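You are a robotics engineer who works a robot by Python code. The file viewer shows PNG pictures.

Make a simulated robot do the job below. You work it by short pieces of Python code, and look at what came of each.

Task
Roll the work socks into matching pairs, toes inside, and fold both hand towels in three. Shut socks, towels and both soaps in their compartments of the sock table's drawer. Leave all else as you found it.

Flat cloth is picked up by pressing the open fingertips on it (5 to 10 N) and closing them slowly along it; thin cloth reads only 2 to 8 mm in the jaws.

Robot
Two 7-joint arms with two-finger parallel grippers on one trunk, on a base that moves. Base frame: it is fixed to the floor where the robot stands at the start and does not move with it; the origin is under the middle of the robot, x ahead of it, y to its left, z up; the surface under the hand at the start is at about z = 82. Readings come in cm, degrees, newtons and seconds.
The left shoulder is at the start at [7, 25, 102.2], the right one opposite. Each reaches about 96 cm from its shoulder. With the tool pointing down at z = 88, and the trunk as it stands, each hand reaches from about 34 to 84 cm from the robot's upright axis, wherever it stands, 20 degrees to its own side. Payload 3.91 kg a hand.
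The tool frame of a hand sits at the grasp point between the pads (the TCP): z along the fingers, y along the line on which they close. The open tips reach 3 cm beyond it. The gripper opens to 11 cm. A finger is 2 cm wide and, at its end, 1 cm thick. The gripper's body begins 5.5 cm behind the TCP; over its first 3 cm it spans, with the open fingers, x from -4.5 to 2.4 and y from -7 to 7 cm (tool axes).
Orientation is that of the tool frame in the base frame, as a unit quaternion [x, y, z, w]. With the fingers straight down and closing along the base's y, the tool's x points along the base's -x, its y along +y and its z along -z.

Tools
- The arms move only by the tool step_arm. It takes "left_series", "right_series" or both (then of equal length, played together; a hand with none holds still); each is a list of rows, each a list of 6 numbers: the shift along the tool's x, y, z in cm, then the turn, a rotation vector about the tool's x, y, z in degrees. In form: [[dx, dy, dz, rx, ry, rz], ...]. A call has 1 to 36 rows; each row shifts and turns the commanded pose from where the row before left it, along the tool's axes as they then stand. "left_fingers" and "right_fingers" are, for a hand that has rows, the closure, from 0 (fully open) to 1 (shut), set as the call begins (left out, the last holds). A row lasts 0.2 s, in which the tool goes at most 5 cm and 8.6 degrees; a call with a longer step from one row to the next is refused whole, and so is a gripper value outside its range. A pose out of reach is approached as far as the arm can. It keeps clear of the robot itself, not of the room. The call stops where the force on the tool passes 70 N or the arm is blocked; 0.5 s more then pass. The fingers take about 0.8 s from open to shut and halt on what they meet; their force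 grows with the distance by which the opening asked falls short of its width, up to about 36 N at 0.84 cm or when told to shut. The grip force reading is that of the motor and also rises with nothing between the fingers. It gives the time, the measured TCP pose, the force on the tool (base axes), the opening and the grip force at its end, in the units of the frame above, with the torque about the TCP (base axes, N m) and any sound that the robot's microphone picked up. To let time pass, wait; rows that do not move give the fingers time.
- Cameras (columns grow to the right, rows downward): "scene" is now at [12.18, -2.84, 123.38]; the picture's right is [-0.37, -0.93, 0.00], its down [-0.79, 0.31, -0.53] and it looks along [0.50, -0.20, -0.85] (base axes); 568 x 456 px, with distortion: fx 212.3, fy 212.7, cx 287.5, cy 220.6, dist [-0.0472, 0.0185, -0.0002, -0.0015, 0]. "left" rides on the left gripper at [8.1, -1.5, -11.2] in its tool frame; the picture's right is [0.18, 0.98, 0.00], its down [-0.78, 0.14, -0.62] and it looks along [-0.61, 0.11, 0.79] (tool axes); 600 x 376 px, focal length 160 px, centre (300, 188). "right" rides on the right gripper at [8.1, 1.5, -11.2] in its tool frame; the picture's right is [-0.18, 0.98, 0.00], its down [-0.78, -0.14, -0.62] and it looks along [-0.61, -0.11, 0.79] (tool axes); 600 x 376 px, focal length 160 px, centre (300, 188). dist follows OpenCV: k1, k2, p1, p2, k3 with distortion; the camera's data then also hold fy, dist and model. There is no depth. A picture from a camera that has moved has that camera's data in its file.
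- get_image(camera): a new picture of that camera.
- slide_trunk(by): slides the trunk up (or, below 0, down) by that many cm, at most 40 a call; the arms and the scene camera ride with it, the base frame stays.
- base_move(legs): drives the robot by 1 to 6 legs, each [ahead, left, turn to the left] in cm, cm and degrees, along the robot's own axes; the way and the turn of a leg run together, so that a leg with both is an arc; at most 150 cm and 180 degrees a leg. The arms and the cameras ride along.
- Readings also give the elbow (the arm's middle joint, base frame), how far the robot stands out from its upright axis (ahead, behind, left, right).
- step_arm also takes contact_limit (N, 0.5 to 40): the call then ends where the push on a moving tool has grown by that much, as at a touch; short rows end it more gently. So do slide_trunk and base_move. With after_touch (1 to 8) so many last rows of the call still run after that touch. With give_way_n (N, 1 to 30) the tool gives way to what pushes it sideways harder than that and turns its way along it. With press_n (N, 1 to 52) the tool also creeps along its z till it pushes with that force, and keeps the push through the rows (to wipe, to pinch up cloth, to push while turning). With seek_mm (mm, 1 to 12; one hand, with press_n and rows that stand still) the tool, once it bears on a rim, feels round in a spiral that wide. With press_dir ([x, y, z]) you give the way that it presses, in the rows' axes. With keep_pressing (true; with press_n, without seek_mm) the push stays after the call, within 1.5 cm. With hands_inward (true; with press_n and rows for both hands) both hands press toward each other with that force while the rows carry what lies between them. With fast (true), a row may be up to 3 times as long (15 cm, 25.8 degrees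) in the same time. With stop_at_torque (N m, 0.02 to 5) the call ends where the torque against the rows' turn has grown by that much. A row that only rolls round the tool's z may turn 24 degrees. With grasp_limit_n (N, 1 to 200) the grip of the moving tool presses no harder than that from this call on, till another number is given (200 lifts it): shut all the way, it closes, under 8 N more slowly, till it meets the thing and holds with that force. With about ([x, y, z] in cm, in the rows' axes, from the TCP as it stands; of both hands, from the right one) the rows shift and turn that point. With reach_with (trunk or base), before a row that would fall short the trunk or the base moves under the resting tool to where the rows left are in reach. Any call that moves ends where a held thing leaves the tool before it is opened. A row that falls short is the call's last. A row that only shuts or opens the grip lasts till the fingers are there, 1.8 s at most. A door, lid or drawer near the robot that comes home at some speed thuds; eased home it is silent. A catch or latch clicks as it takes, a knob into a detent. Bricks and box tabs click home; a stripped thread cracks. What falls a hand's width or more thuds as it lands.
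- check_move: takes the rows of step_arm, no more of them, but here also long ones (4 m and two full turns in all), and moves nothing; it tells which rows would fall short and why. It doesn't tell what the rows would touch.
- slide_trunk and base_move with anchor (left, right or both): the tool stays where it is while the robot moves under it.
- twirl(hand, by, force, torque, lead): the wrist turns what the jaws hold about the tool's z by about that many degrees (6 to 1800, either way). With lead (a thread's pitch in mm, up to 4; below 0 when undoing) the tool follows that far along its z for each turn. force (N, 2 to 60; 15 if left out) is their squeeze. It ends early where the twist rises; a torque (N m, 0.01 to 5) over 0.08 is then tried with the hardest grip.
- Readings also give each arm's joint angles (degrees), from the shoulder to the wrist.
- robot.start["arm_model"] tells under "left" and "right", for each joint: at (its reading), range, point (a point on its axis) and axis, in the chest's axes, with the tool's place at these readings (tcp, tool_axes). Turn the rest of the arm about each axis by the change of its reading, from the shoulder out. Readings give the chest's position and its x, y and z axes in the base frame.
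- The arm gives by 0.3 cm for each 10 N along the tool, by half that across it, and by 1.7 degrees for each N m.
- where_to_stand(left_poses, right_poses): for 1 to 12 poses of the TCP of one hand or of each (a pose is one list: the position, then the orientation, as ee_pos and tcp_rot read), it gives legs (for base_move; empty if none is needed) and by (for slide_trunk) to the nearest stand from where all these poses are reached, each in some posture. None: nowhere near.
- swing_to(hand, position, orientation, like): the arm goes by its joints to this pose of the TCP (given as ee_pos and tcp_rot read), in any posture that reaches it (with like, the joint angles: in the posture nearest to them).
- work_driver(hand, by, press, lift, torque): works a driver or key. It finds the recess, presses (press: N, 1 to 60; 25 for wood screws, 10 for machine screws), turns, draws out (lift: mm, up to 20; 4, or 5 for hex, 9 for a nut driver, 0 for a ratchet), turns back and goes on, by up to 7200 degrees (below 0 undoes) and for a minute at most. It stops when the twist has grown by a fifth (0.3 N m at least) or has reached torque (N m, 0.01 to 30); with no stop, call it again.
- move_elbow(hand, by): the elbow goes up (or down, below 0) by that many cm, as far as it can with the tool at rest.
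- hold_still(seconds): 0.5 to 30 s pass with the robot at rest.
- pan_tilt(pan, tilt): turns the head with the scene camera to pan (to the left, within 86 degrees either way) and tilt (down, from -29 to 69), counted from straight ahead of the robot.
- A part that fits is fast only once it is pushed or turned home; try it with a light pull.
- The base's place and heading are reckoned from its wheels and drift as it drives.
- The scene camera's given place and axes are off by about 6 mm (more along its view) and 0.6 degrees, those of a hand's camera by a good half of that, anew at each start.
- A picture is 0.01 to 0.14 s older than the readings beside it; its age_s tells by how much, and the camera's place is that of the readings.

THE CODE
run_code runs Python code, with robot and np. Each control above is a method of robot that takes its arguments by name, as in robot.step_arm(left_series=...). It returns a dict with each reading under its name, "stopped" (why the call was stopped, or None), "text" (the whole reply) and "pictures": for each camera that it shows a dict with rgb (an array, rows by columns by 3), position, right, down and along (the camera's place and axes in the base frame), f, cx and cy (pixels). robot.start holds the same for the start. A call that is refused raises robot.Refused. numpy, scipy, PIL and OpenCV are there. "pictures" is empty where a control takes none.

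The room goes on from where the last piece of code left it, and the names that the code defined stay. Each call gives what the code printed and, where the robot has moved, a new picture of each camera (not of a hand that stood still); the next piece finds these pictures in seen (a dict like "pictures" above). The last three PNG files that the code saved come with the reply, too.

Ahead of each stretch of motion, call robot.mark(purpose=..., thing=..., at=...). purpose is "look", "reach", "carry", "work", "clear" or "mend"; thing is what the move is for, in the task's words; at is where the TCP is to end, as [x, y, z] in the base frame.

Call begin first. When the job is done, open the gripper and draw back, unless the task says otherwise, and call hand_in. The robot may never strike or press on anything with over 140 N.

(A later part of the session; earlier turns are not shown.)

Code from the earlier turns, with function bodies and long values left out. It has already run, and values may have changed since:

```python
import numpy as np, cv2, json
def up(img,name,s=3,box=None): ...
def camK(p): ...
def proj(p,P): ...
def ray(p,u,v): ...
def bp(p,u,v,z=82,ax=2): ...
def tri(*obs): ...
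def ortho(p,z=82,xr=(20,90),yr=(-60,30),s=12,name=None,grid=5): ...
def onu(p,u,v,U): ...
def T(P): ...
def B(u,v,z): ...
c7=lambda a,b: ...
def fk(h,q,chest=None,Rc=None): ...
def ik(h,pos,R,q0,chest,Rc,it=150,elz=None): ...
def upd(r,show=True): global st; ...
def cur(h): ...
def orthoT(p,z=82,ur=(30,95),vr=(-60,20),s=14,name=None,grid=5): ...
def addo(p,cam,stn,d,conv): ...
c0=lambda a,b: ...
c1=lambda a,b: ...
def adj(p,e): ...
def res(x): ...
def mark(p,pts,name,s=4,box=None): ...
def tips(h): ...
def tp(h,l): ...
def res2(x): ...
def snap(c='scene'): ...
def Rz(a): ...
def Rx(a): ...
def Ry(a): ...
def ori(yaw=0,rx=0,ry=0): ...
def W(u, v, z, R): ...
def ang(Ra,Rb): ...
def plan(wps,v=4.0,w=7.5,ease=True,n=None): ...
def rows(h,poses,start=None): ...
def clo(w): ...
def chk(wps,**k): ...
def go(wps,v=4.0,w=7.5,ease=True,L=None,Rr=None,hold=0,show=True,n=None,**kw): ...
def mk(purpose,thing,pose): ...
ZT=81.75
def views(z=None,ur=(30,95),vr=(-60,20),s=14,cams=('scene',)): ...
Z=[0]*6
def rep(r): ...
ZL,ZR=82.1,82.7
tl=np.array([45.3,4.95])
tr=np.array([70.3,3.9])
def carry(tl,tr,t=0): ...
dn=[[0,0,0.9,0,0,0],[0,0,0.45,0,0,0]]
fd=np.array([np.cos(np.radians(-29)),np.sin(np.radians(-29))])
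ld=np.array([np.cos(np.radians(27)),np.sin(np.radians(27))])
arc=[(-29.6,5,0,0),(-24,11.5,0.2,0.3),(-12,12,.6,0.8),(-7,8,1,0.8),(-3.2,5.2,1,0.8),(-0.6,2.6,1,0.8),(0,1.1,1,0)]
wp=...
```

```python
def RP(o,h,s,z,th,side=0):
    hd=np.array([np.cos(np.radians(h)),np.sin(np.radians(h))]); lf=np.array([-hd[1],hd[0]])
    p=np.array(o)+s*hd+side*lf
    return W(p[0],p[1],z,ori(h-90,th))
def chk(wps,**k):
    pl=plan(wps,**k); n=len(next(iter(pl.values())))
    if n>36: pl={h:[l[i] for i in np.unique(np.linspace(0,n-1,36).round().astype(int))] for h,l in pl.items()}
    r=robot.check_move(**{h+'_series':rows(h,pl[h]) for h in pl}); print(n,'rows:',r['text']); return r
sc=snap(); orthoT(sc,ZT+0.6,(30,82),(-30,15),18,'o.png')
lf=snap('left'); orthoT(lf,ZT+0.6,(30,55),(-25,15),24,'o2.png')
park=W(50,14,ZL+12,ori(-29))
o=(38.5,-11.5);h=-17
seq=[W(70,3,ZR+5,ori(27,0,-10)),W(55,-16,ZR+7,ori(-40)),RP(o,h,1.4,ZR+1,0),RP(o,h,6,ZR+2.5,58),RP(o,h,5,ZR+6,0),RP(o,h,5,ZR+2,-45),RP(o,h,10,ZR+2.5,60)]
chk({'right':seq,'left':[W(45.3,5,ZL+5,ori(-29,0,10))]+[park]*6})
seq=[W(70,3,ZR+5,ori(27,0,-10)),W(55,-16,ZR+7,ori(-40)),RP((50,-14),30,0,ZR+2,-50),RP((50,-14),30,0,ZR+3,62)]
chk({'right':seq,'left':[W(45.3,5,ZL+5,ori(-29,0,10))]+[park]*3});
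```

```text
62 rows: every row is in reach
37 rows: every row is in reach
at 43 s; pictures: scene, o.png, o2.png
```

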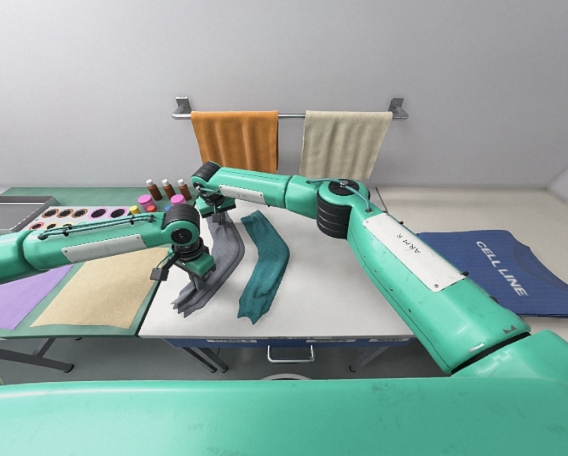

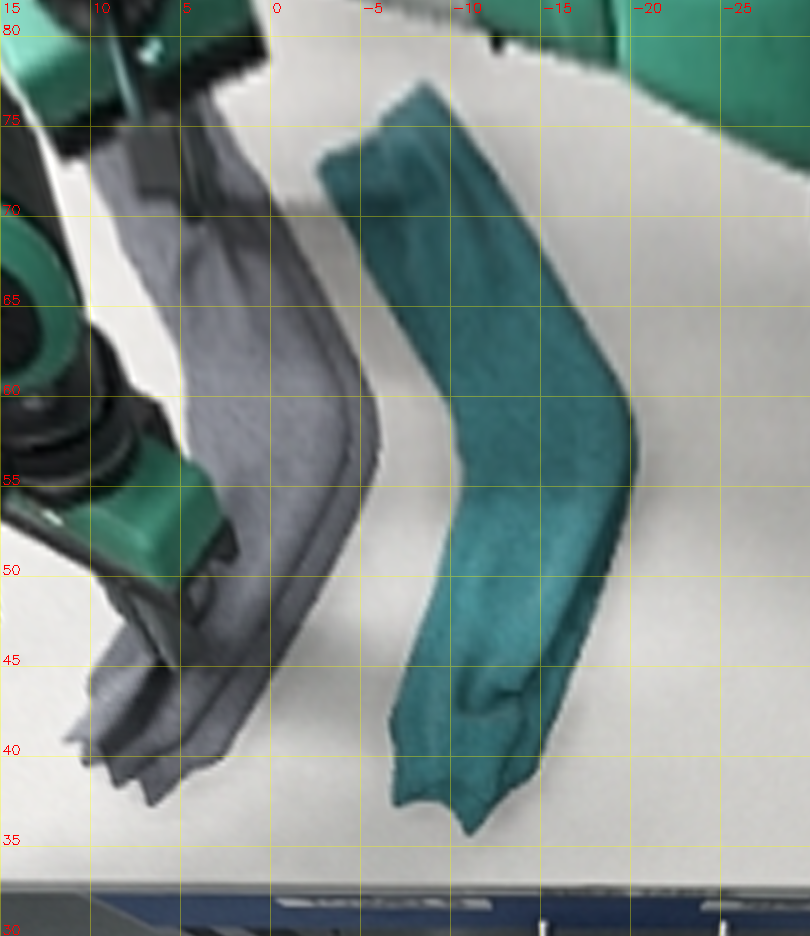

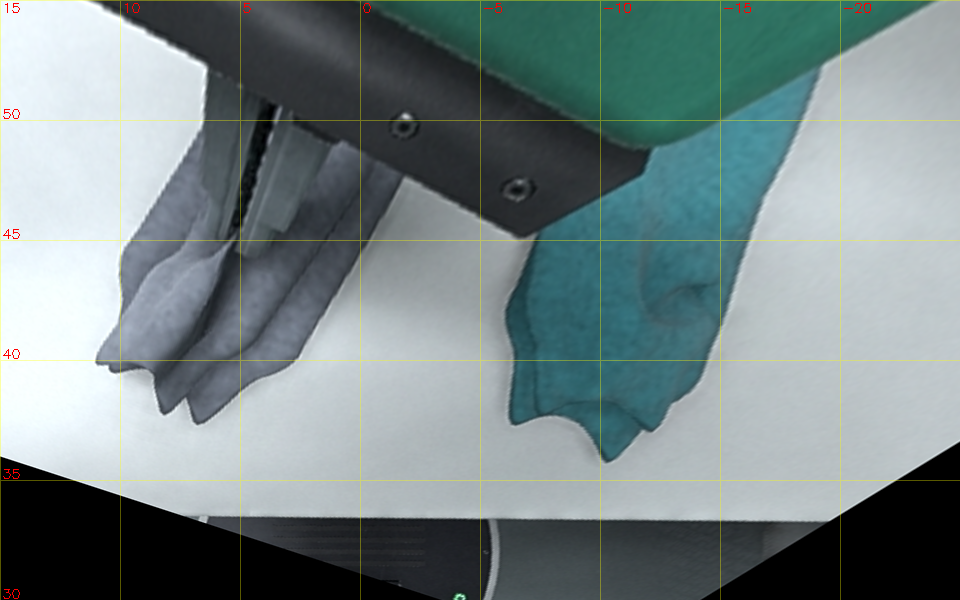

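```python
mk('clear','grey socks',W(45.3,5,ZL+4,ori(-29)))
r=upd(robot.step_arm(left_series=[[0,0,-0.2,0,0,0],Z],right_series=[[0,0,-0.35,0,0,0],Z],left_fingers=clo(3.4),right_fingers=clo(3.4)),False)
o=(37.5,-9.8);h=-18
park=W(51,11,ZL+9,ori(-29,0,10))
seq=[W(69.7,3.4,ZR+4.5,ori(25,0,-12)),W(60,-14,ZR+8,ori(-25)),W(46,-16,ZR+6,ori(-80)),RP(o,h,1.9,ZR+1.8,0)]
mk('reach','toes of the teal socks',seq[-1])
r=go({'right':seq,'left':[W(45.8,5,ZL+4.5,ori(-29,0,10))]+[park]*3},Rr=4.2)
V=views(cams=('scene','right'),ur=(30,82),vr=(-30,15),s=18,z=ZT+0.6)
```

```text
t 48.0 stopped None
  left tip [50.9  11.   91.05] z [-0.15  0.09 -0.99] y [0.48 0.87 0.  ] F [0.0, -0.1, 0.1] w 3.44 g 0.0 q [82, 59, -82, 119, 91, -102, 30] el [ 33.  40. 111.]
  right tip [ 39.34 -10.52  84.49] z [-0. -0. -1.] y [ 0.95 -0.31 -0.  ] F [0.0, -0.1, -0.2] w 4.2 g 0.2 q [80, 6, -94, 116, -102, 90, 39] el [ 50. -46. 107.]
at 48 s; pictures: scene, right, left, o_scene.png, o_right.png
```

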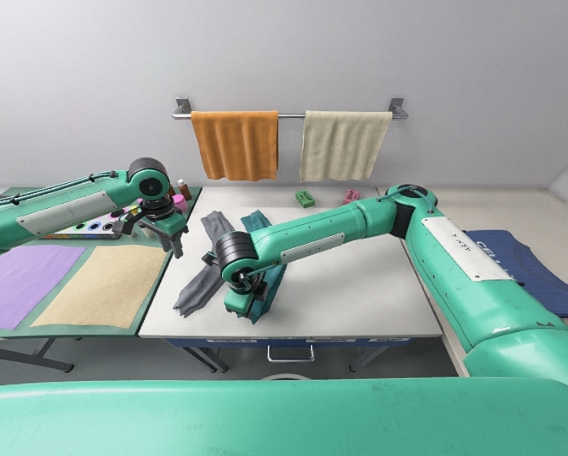

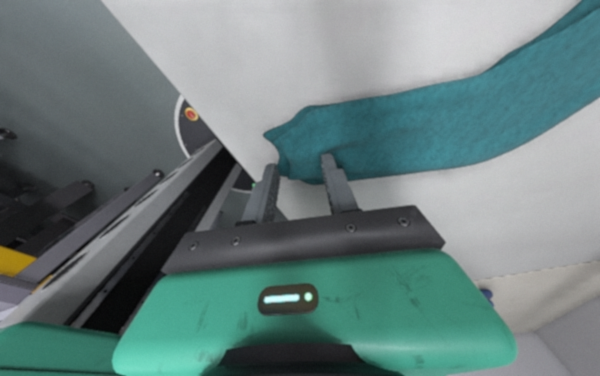

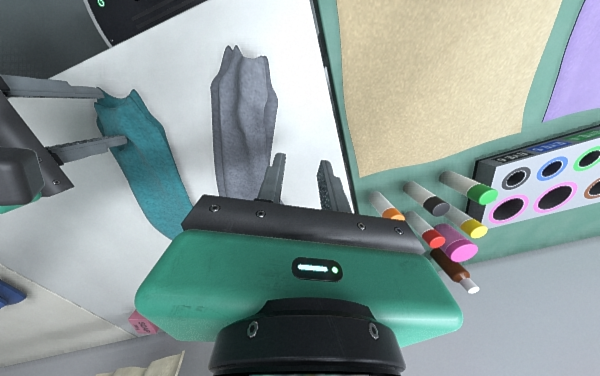

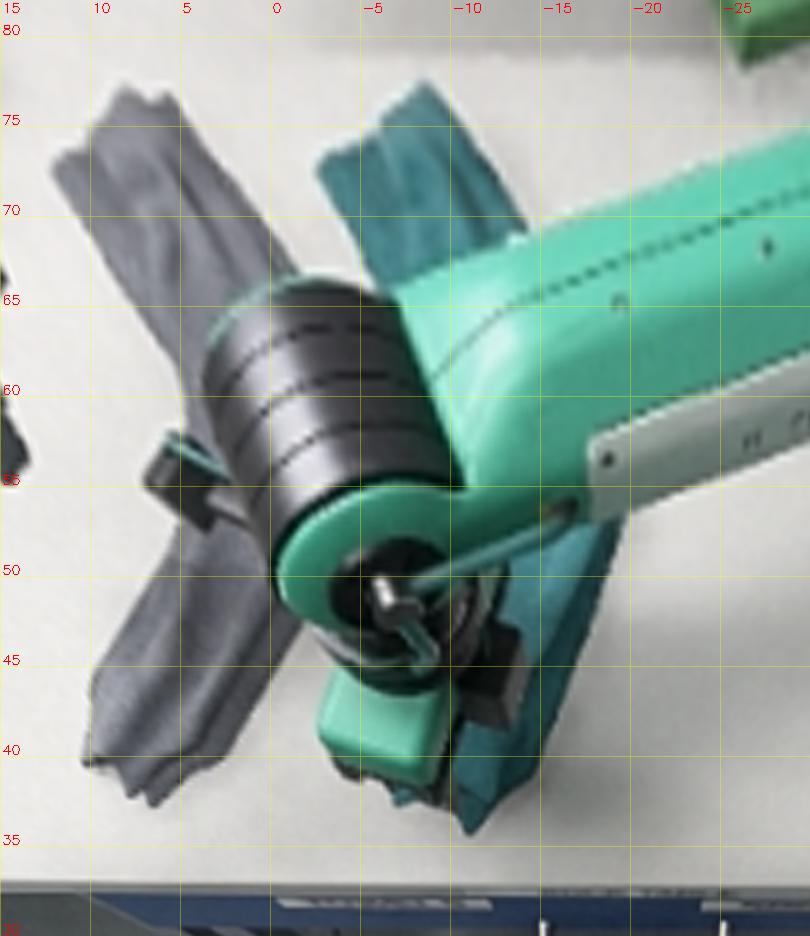

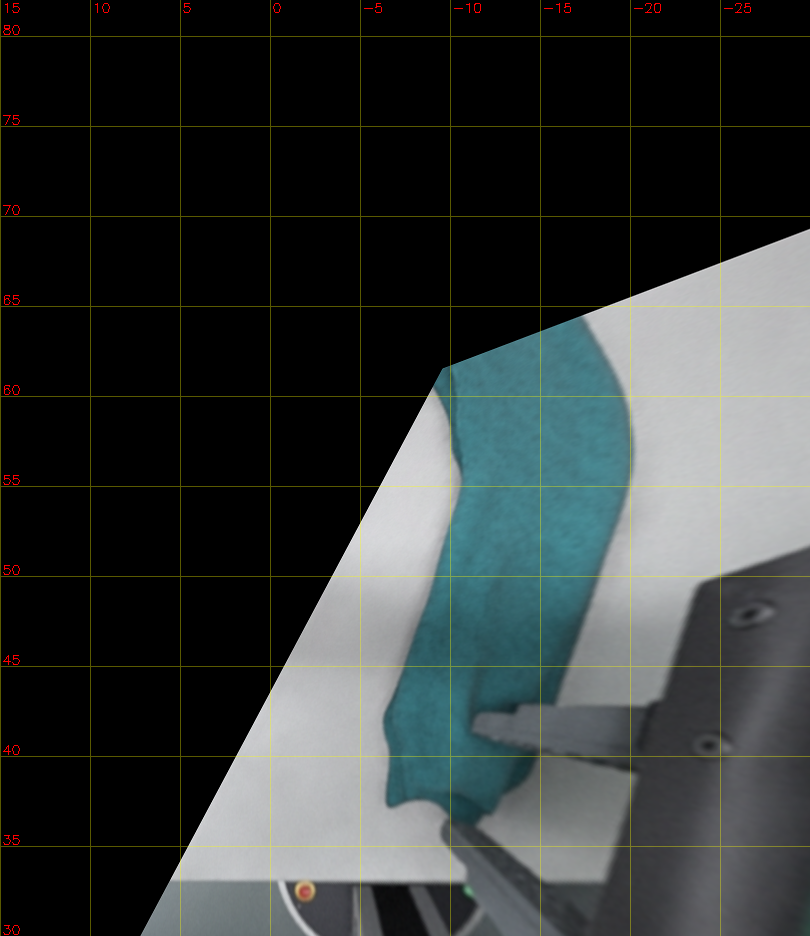

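```python
p=RP(o,h,2.7,ZR+0.45,-2.5)
mk('reach','toes of the teal socks',p)
r=go({'right':[p]},Rr=3.6,v=1.2)
r=upd(robot.step_arm(right_series=[Z]*3,press_n=8))
mk('work','pinch the teal toes',cur('right'))
for w in (2.3,0):
    r=upd(robot.step_arm(right_series=[Z]*2,right_fingers=clo(w),press_n=8))
def look(sb=(180,190,340,340)):
    global V
    V=dict(scene=snap(),left=snap('left'),right=snap('right'))
    up(V['right']['rgb'],'r.png',4,(180,60,480,250)); up(V['left']['rgb'],'l.png',5,(0,50,240,250)); up(V['scene']['rgb'],'s.png',6,sb)
look()
```

```text
t 48.8 stopped None
  left tip [50.9  10.98 91.05] z [-0.15  0.09 -0.99] y [0.48 0.87 0.  ] F [-0.1, -0.1, 0.1] w 3.44 g 0.1 q [82, 59, -82, 119, 91, -102, 30] el [ 33.  40. 111.]
  right tip [ 40.14 -10.68  83.13] z [ 0.04 -0.01 -1.  ] y [ 0.95 -0.31  0.05] F [-0.2, -0.1, 0.6] w 3.59 g 0.1 q [79, 6, -96, 116, -105, 90, 39] el [ 50. -46. 107.]
t 49.9 stopped None
  left tip [50.89 10.97 91.06] z [-0.15  0.09 -0.99] y [0.48 0.87 0.  ] F [-0.1, -0.2, 0.1] w 3.44 g 0.1 q [82, 59, -82, 118, 91, -101, 30] el [ 33.  40. 111.]
  right tip [ 40.11 -10.69  82.71] z [ 0.04 -0.01 -1.  ] y [ 0.95 -0.31  0.05] F [0.6, -0.1, 8.7] w 3.59 g 0.1 q [79, 6, -96, 116, -105, 90, 39] el [ 50. -46. 106.]
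t 50.6 stopped None
  left tip [50.89 10.98 91.05] z [-0.15  0.09 -0.99] y [0.48 0.87 0.  ] F [-0.1, -0.1, 0.0] w 3.44 g 0.0 q [82, 59, -82, 118, 91, -101, 30] el [ 33.  40. 111.]
  right tip [ 40.17 -10.68  82.71] z [ 0.04 -0.01 -1.  ] y [ 0.95 -0.31  0.05] F [0.9, 0.1, 8.0] w 2.32 g 0.9 q [79, 6, -96, 116, -105, 90, 39] el [ 50. -46. 106.]
t 56.0 stopped None
  left tip [50.89 10.97 91.07] z [-0.15  0.09 -0.99] y [0.48 0.87 0.  ] F [-0.1, -0.1, -0.1] w 3.44 g 0.0 q [82, 59, -82, 118, 91, -102, 30] el [ 33.  40. 111.]
  right tip [ 40.21 -10.67  82.7 ] z [ 0.05 -0.01 -1.  ] y [ 0.95 -0.31  0.05] F [0.1, -0.4, 8.1] w 0.55 g 7.0 q [79, 5, -96, 116, -105, 90, 39] el [ 50. -46. 107.]
at 56 s; pictures: scene, right, r.png, l.png, s.png
```

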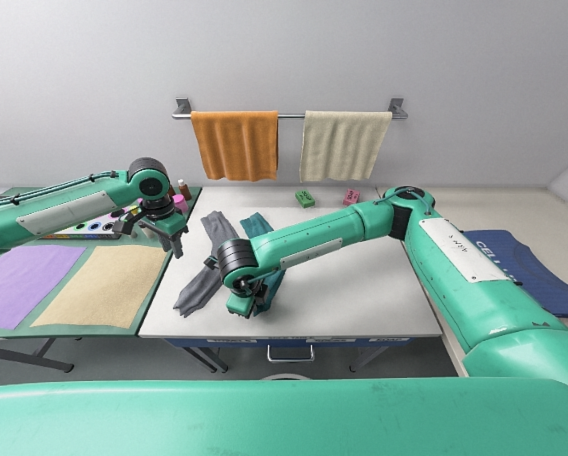

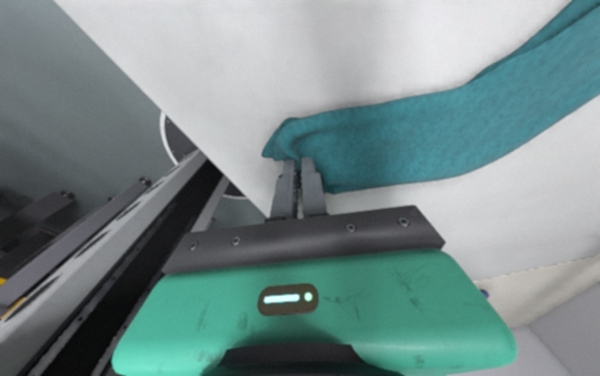

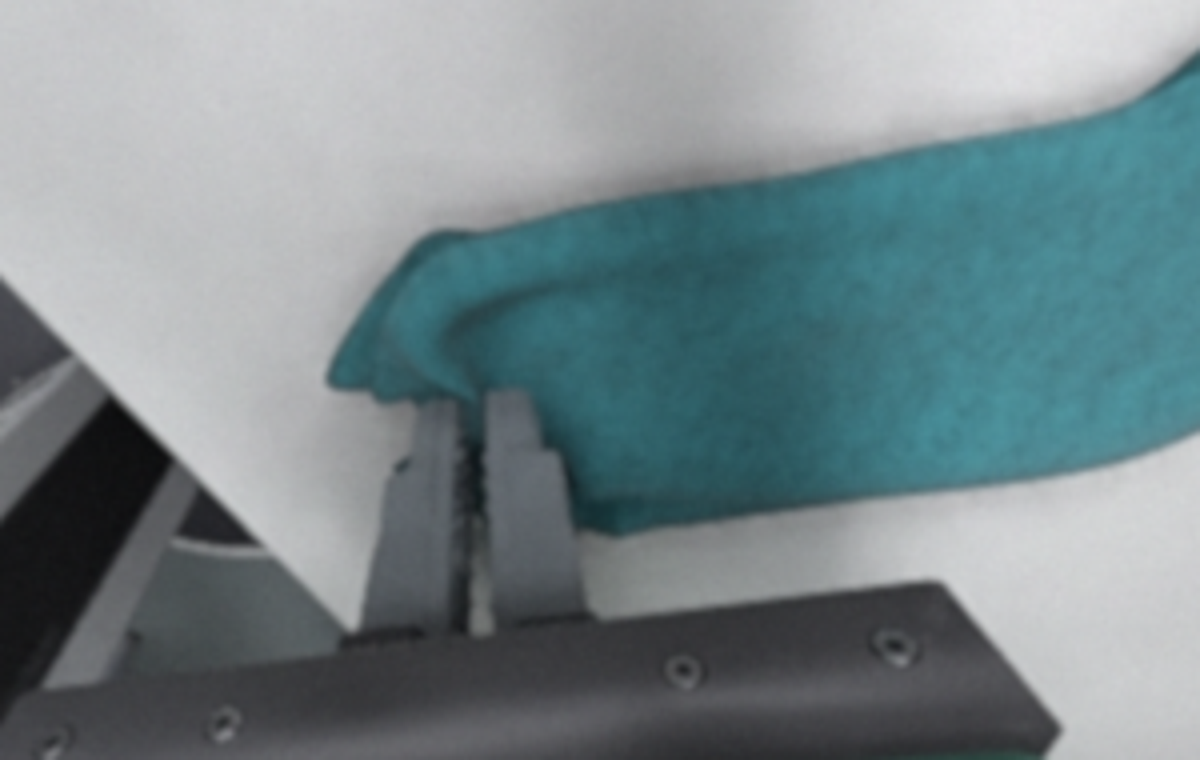

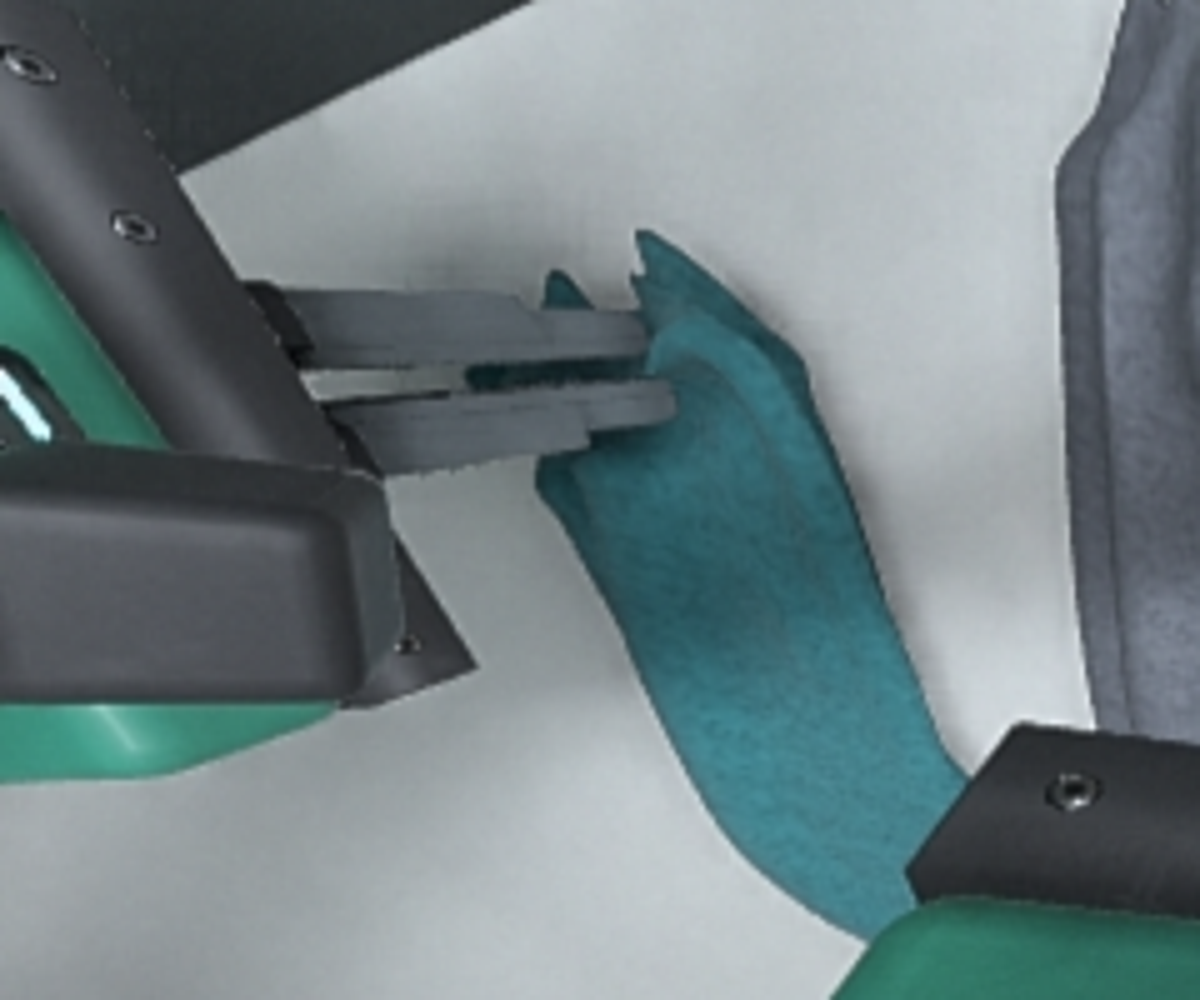

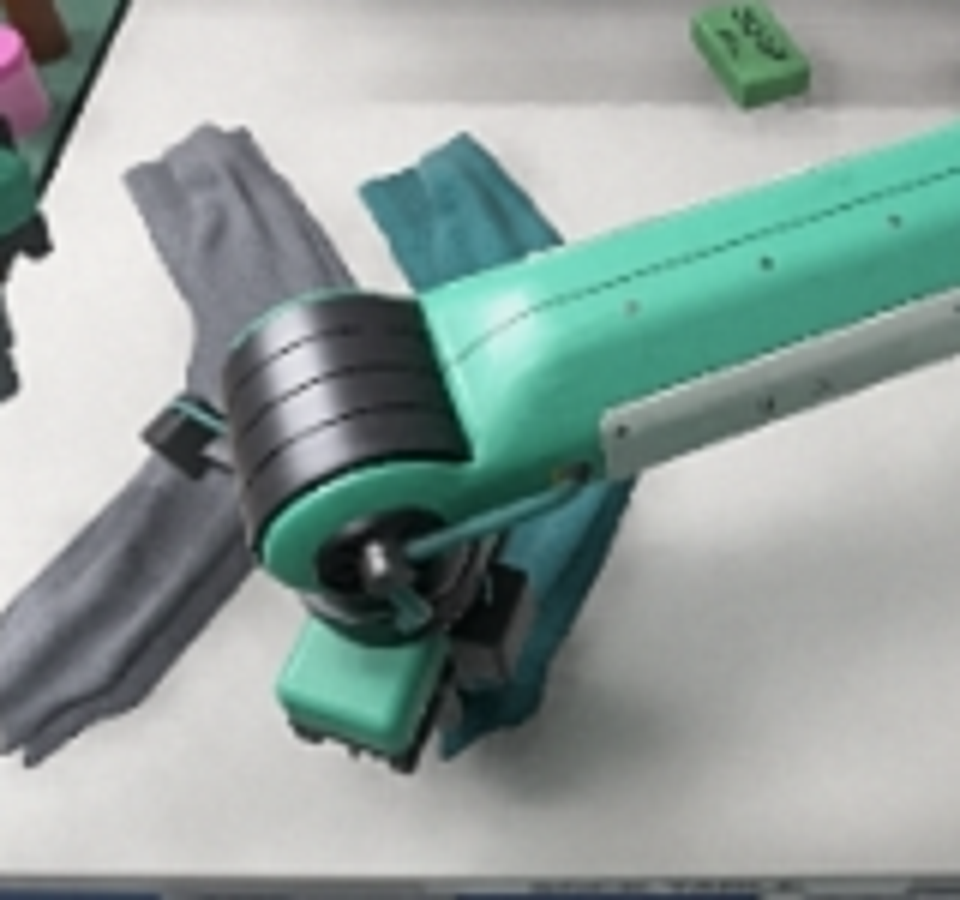

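```python
seq=[RP(o,h,3.2,ZR+2.2,5),RP(o,h,5.5,ZR+4.2,20)]
mk('work','roll the teal socks',seq[-1])
r=go({'right':seq},v=1.5,w=6)
look()
```

```text
t 57.4 stopped None
  left tip [50.94 10.98 91.12] z [-0.15  0.09 -0.99] y [0.48 0.87 0.  ] F [-0.1, -0.1, 0.2] w 3.44 g 0.1 q [82, 60, -82, 119, 91, -102, 30] el [ 33.  40. 111.]
  right tip [ 42.73 -11.62  86.66] z [-0.33  0.11 -0.94] y [ 0.89 -0.29 -0.35] F [0.3, 0.1, -0.1] w 0.49 g 4.4 q [76, 13, -85, 107, -84, 88, 21] el [ 49. -51. 105.]
at 57 s; pictures: scene, right, r.png, l.png, s.png
```

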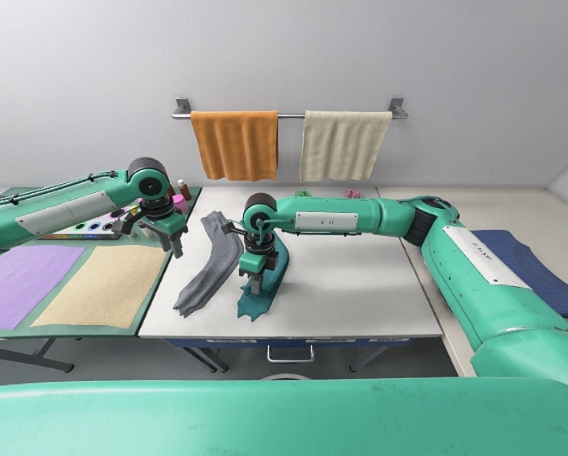

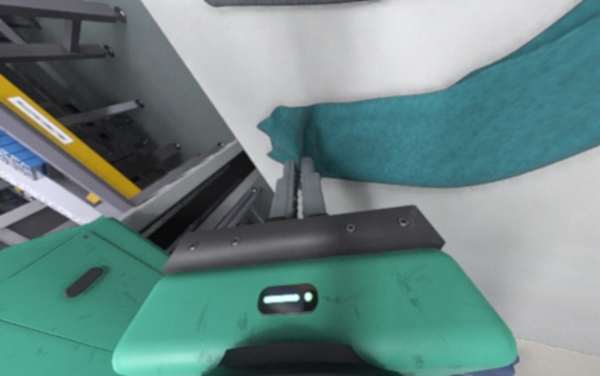

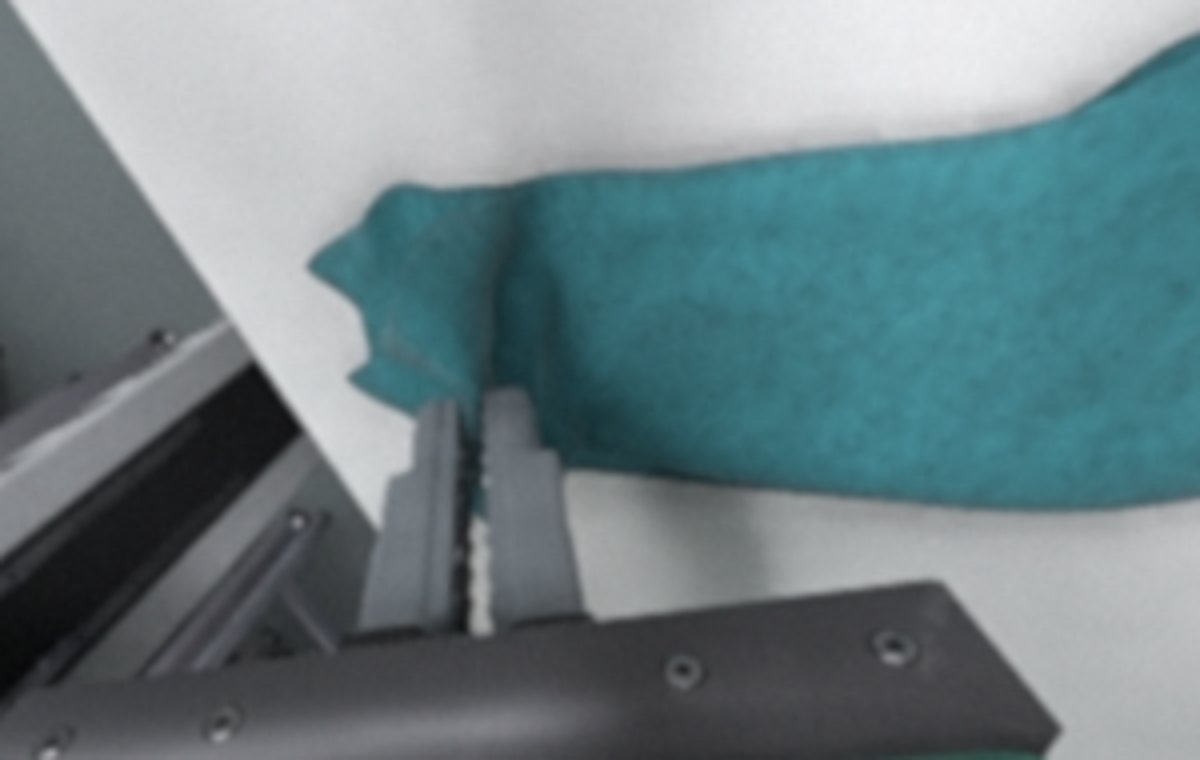

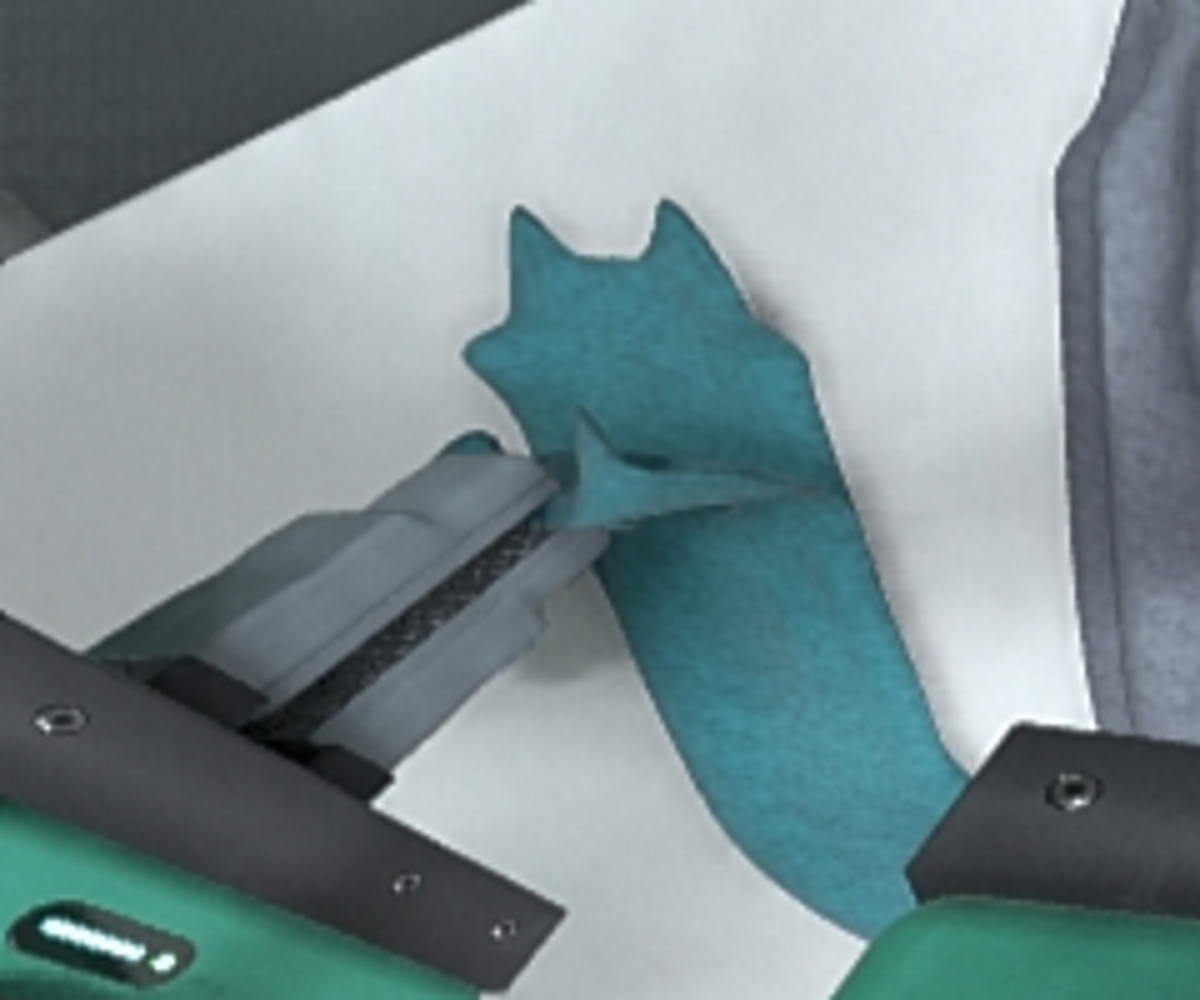

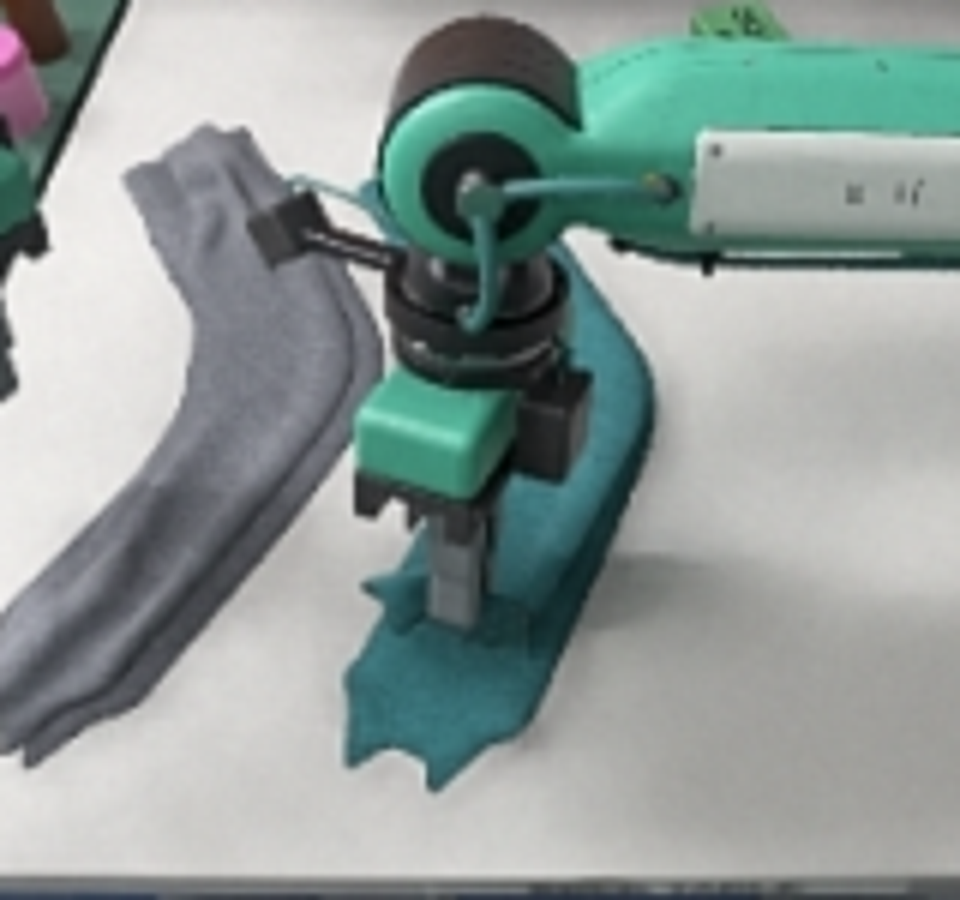

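```python
seq=[RP(o,h,6.6,ZR+2.6,30),RP(o,h,7.8,ZR+1.4,38)]
mk('work','roll the teal socks',seq[-1])
r=go({'right':seq},v=1.5,w=6)
look()
```

```text
t 58.7 stopped None
  left tip [50.91 10.99 91.12] z [-0.15  0.09 -0.99] y [0.48 0.87 0.  ] F [0.0, -0.1, 0.4] w 3.44 g 0.0 q [82, 60, -82, 119, 91, -102, 30] el [ 33.  40. 111.]
  right tip [ 44.87 -12.2   84.07] z [-0.59  0.19 -0.79] y [ 0.75 -0.24 -0.62] F [0.0, 0.0, 0.3] w 0.47 g 4.1 q [68, 15, -82, 94, -73, 89, 6] el [ 48. -52. 100.]
at 59 s; pictures: scene, right, r.png, l.png, s.png
```

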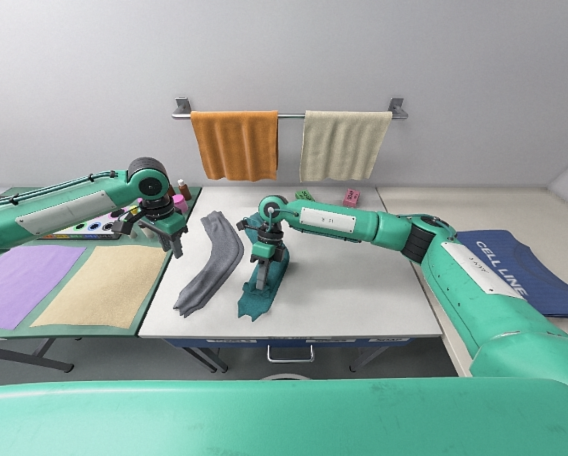

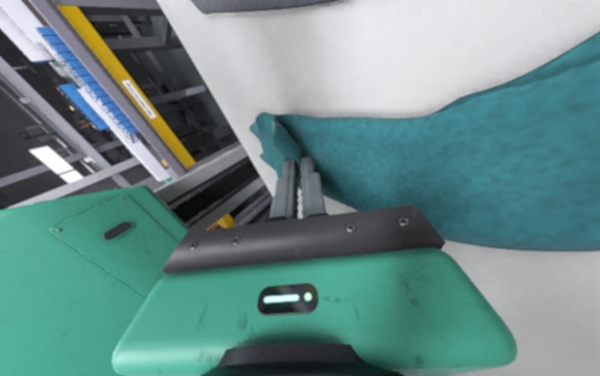

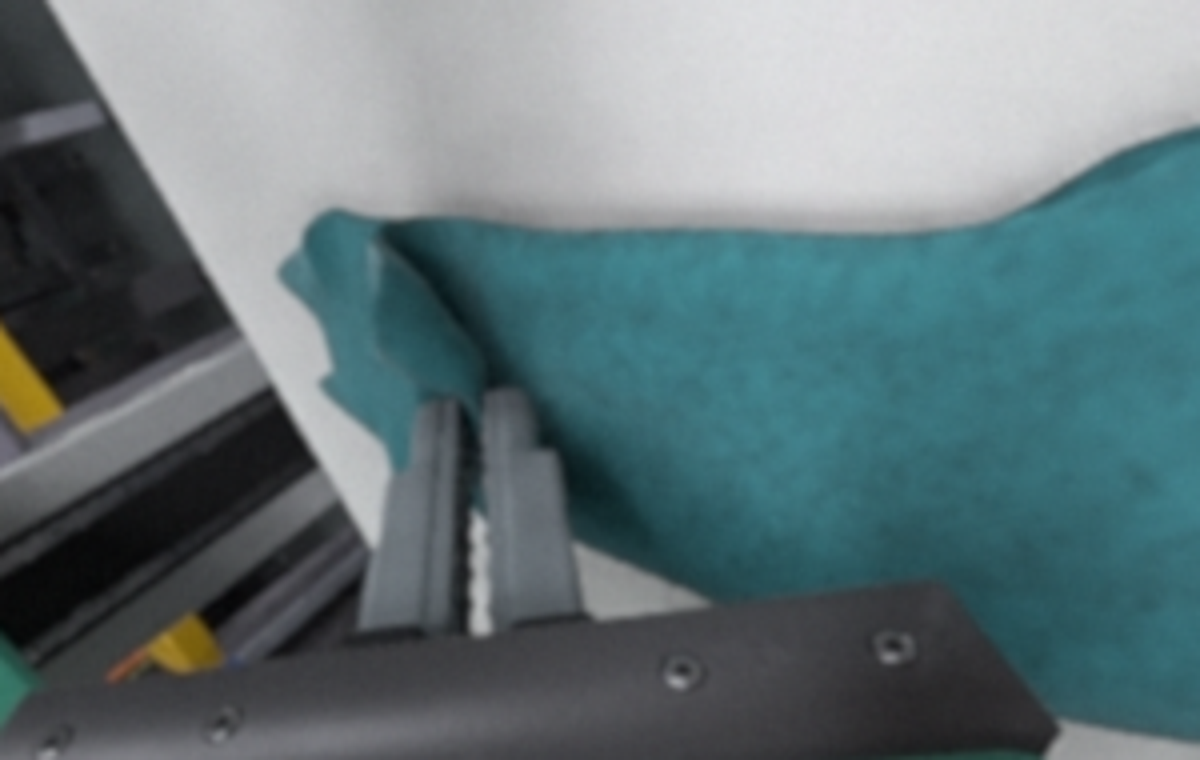

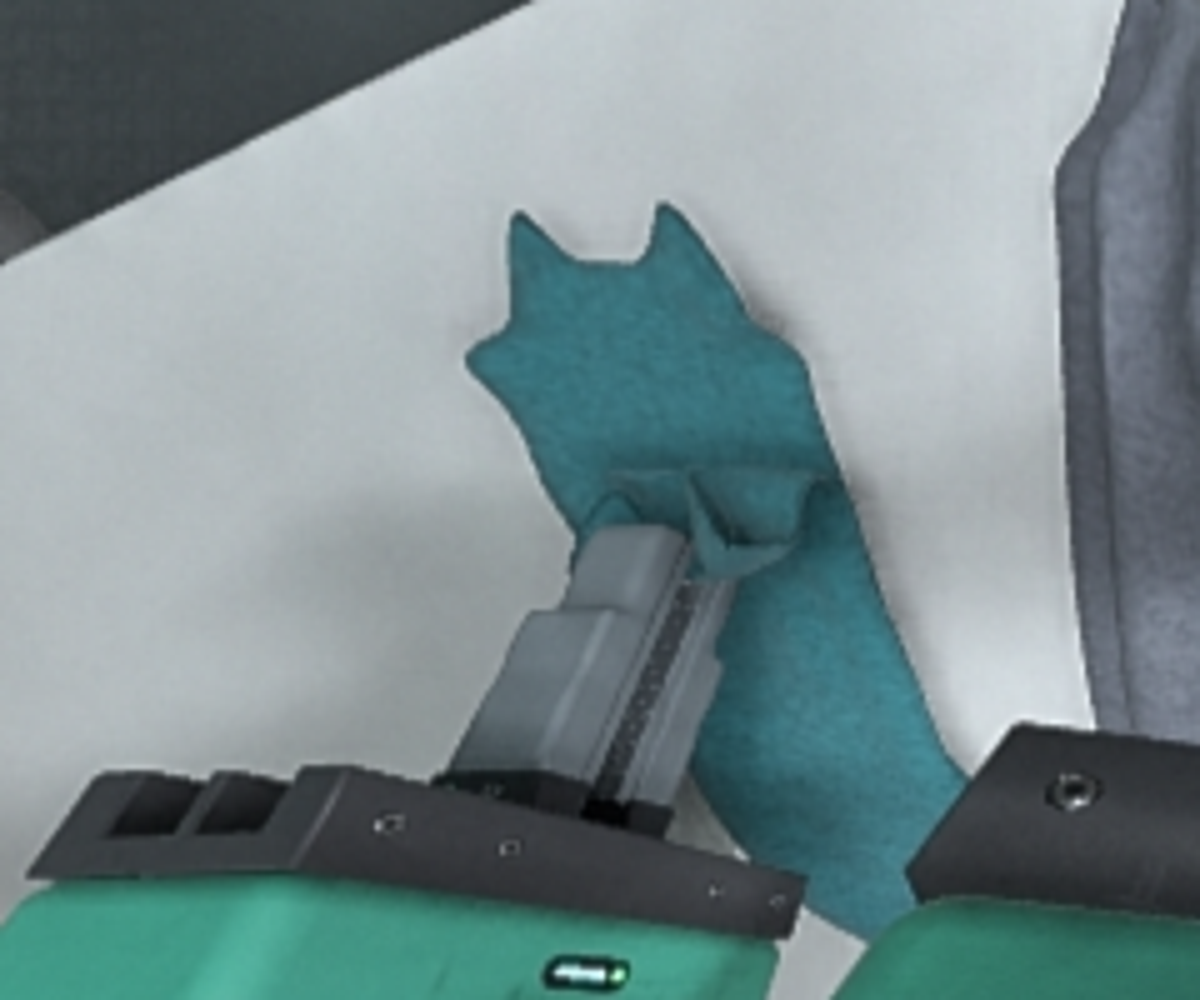

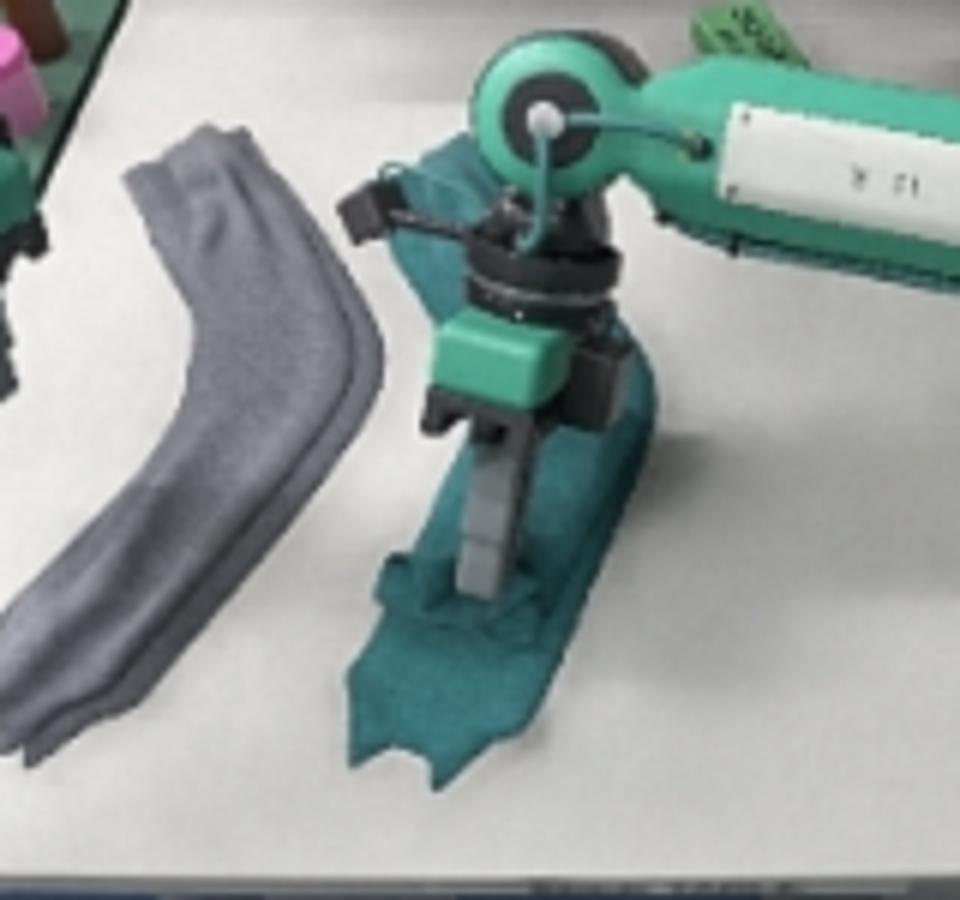

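```python
p=RP(o,h,9.0,ZR+1.4,38)
r=go({'right':[p]},v=1.5,show=False)
seq=[RP(o,h,10,ZR+2.6,36),RP(o,h,9,ZR+5,24),RP(o,h,4,ZR+4,6),RP(o,h,2.2,ZR+1.6,0)]
mk('reach','lower teal toe',seq[-1])
r=go({'right':seq},v=2.2,Rr=2.7)
look(); orthoT(V['left'],ZT+0.6,(32,62),(-25,0),30,'s.png');
```

```text
t 61.3 stopped None
  left tip [50.92 11.   91.11] z [-0.15  0.09 -0.99] y [0.48 0.87 0.  ] F [-0.1, 0.0, 0.4] w 3.44 g 0.1 q [82, 59, -82, 118, 91, -102, 30] el [ 33.  40. 111.]
  right tip [ 39.51 -10.51  84.25] z [-0.   -0.01 -1.  ] y [ 0.95 -0.31  0.  ] F [0.1, -0.1, 0.4] w 2.68 g 0.0 q [80, 6, -94, 116, -101, 90, 39] el [ 50. -46. 107.]
at 61 s; pictures: scene, right, r.png, l.png, s.png
```

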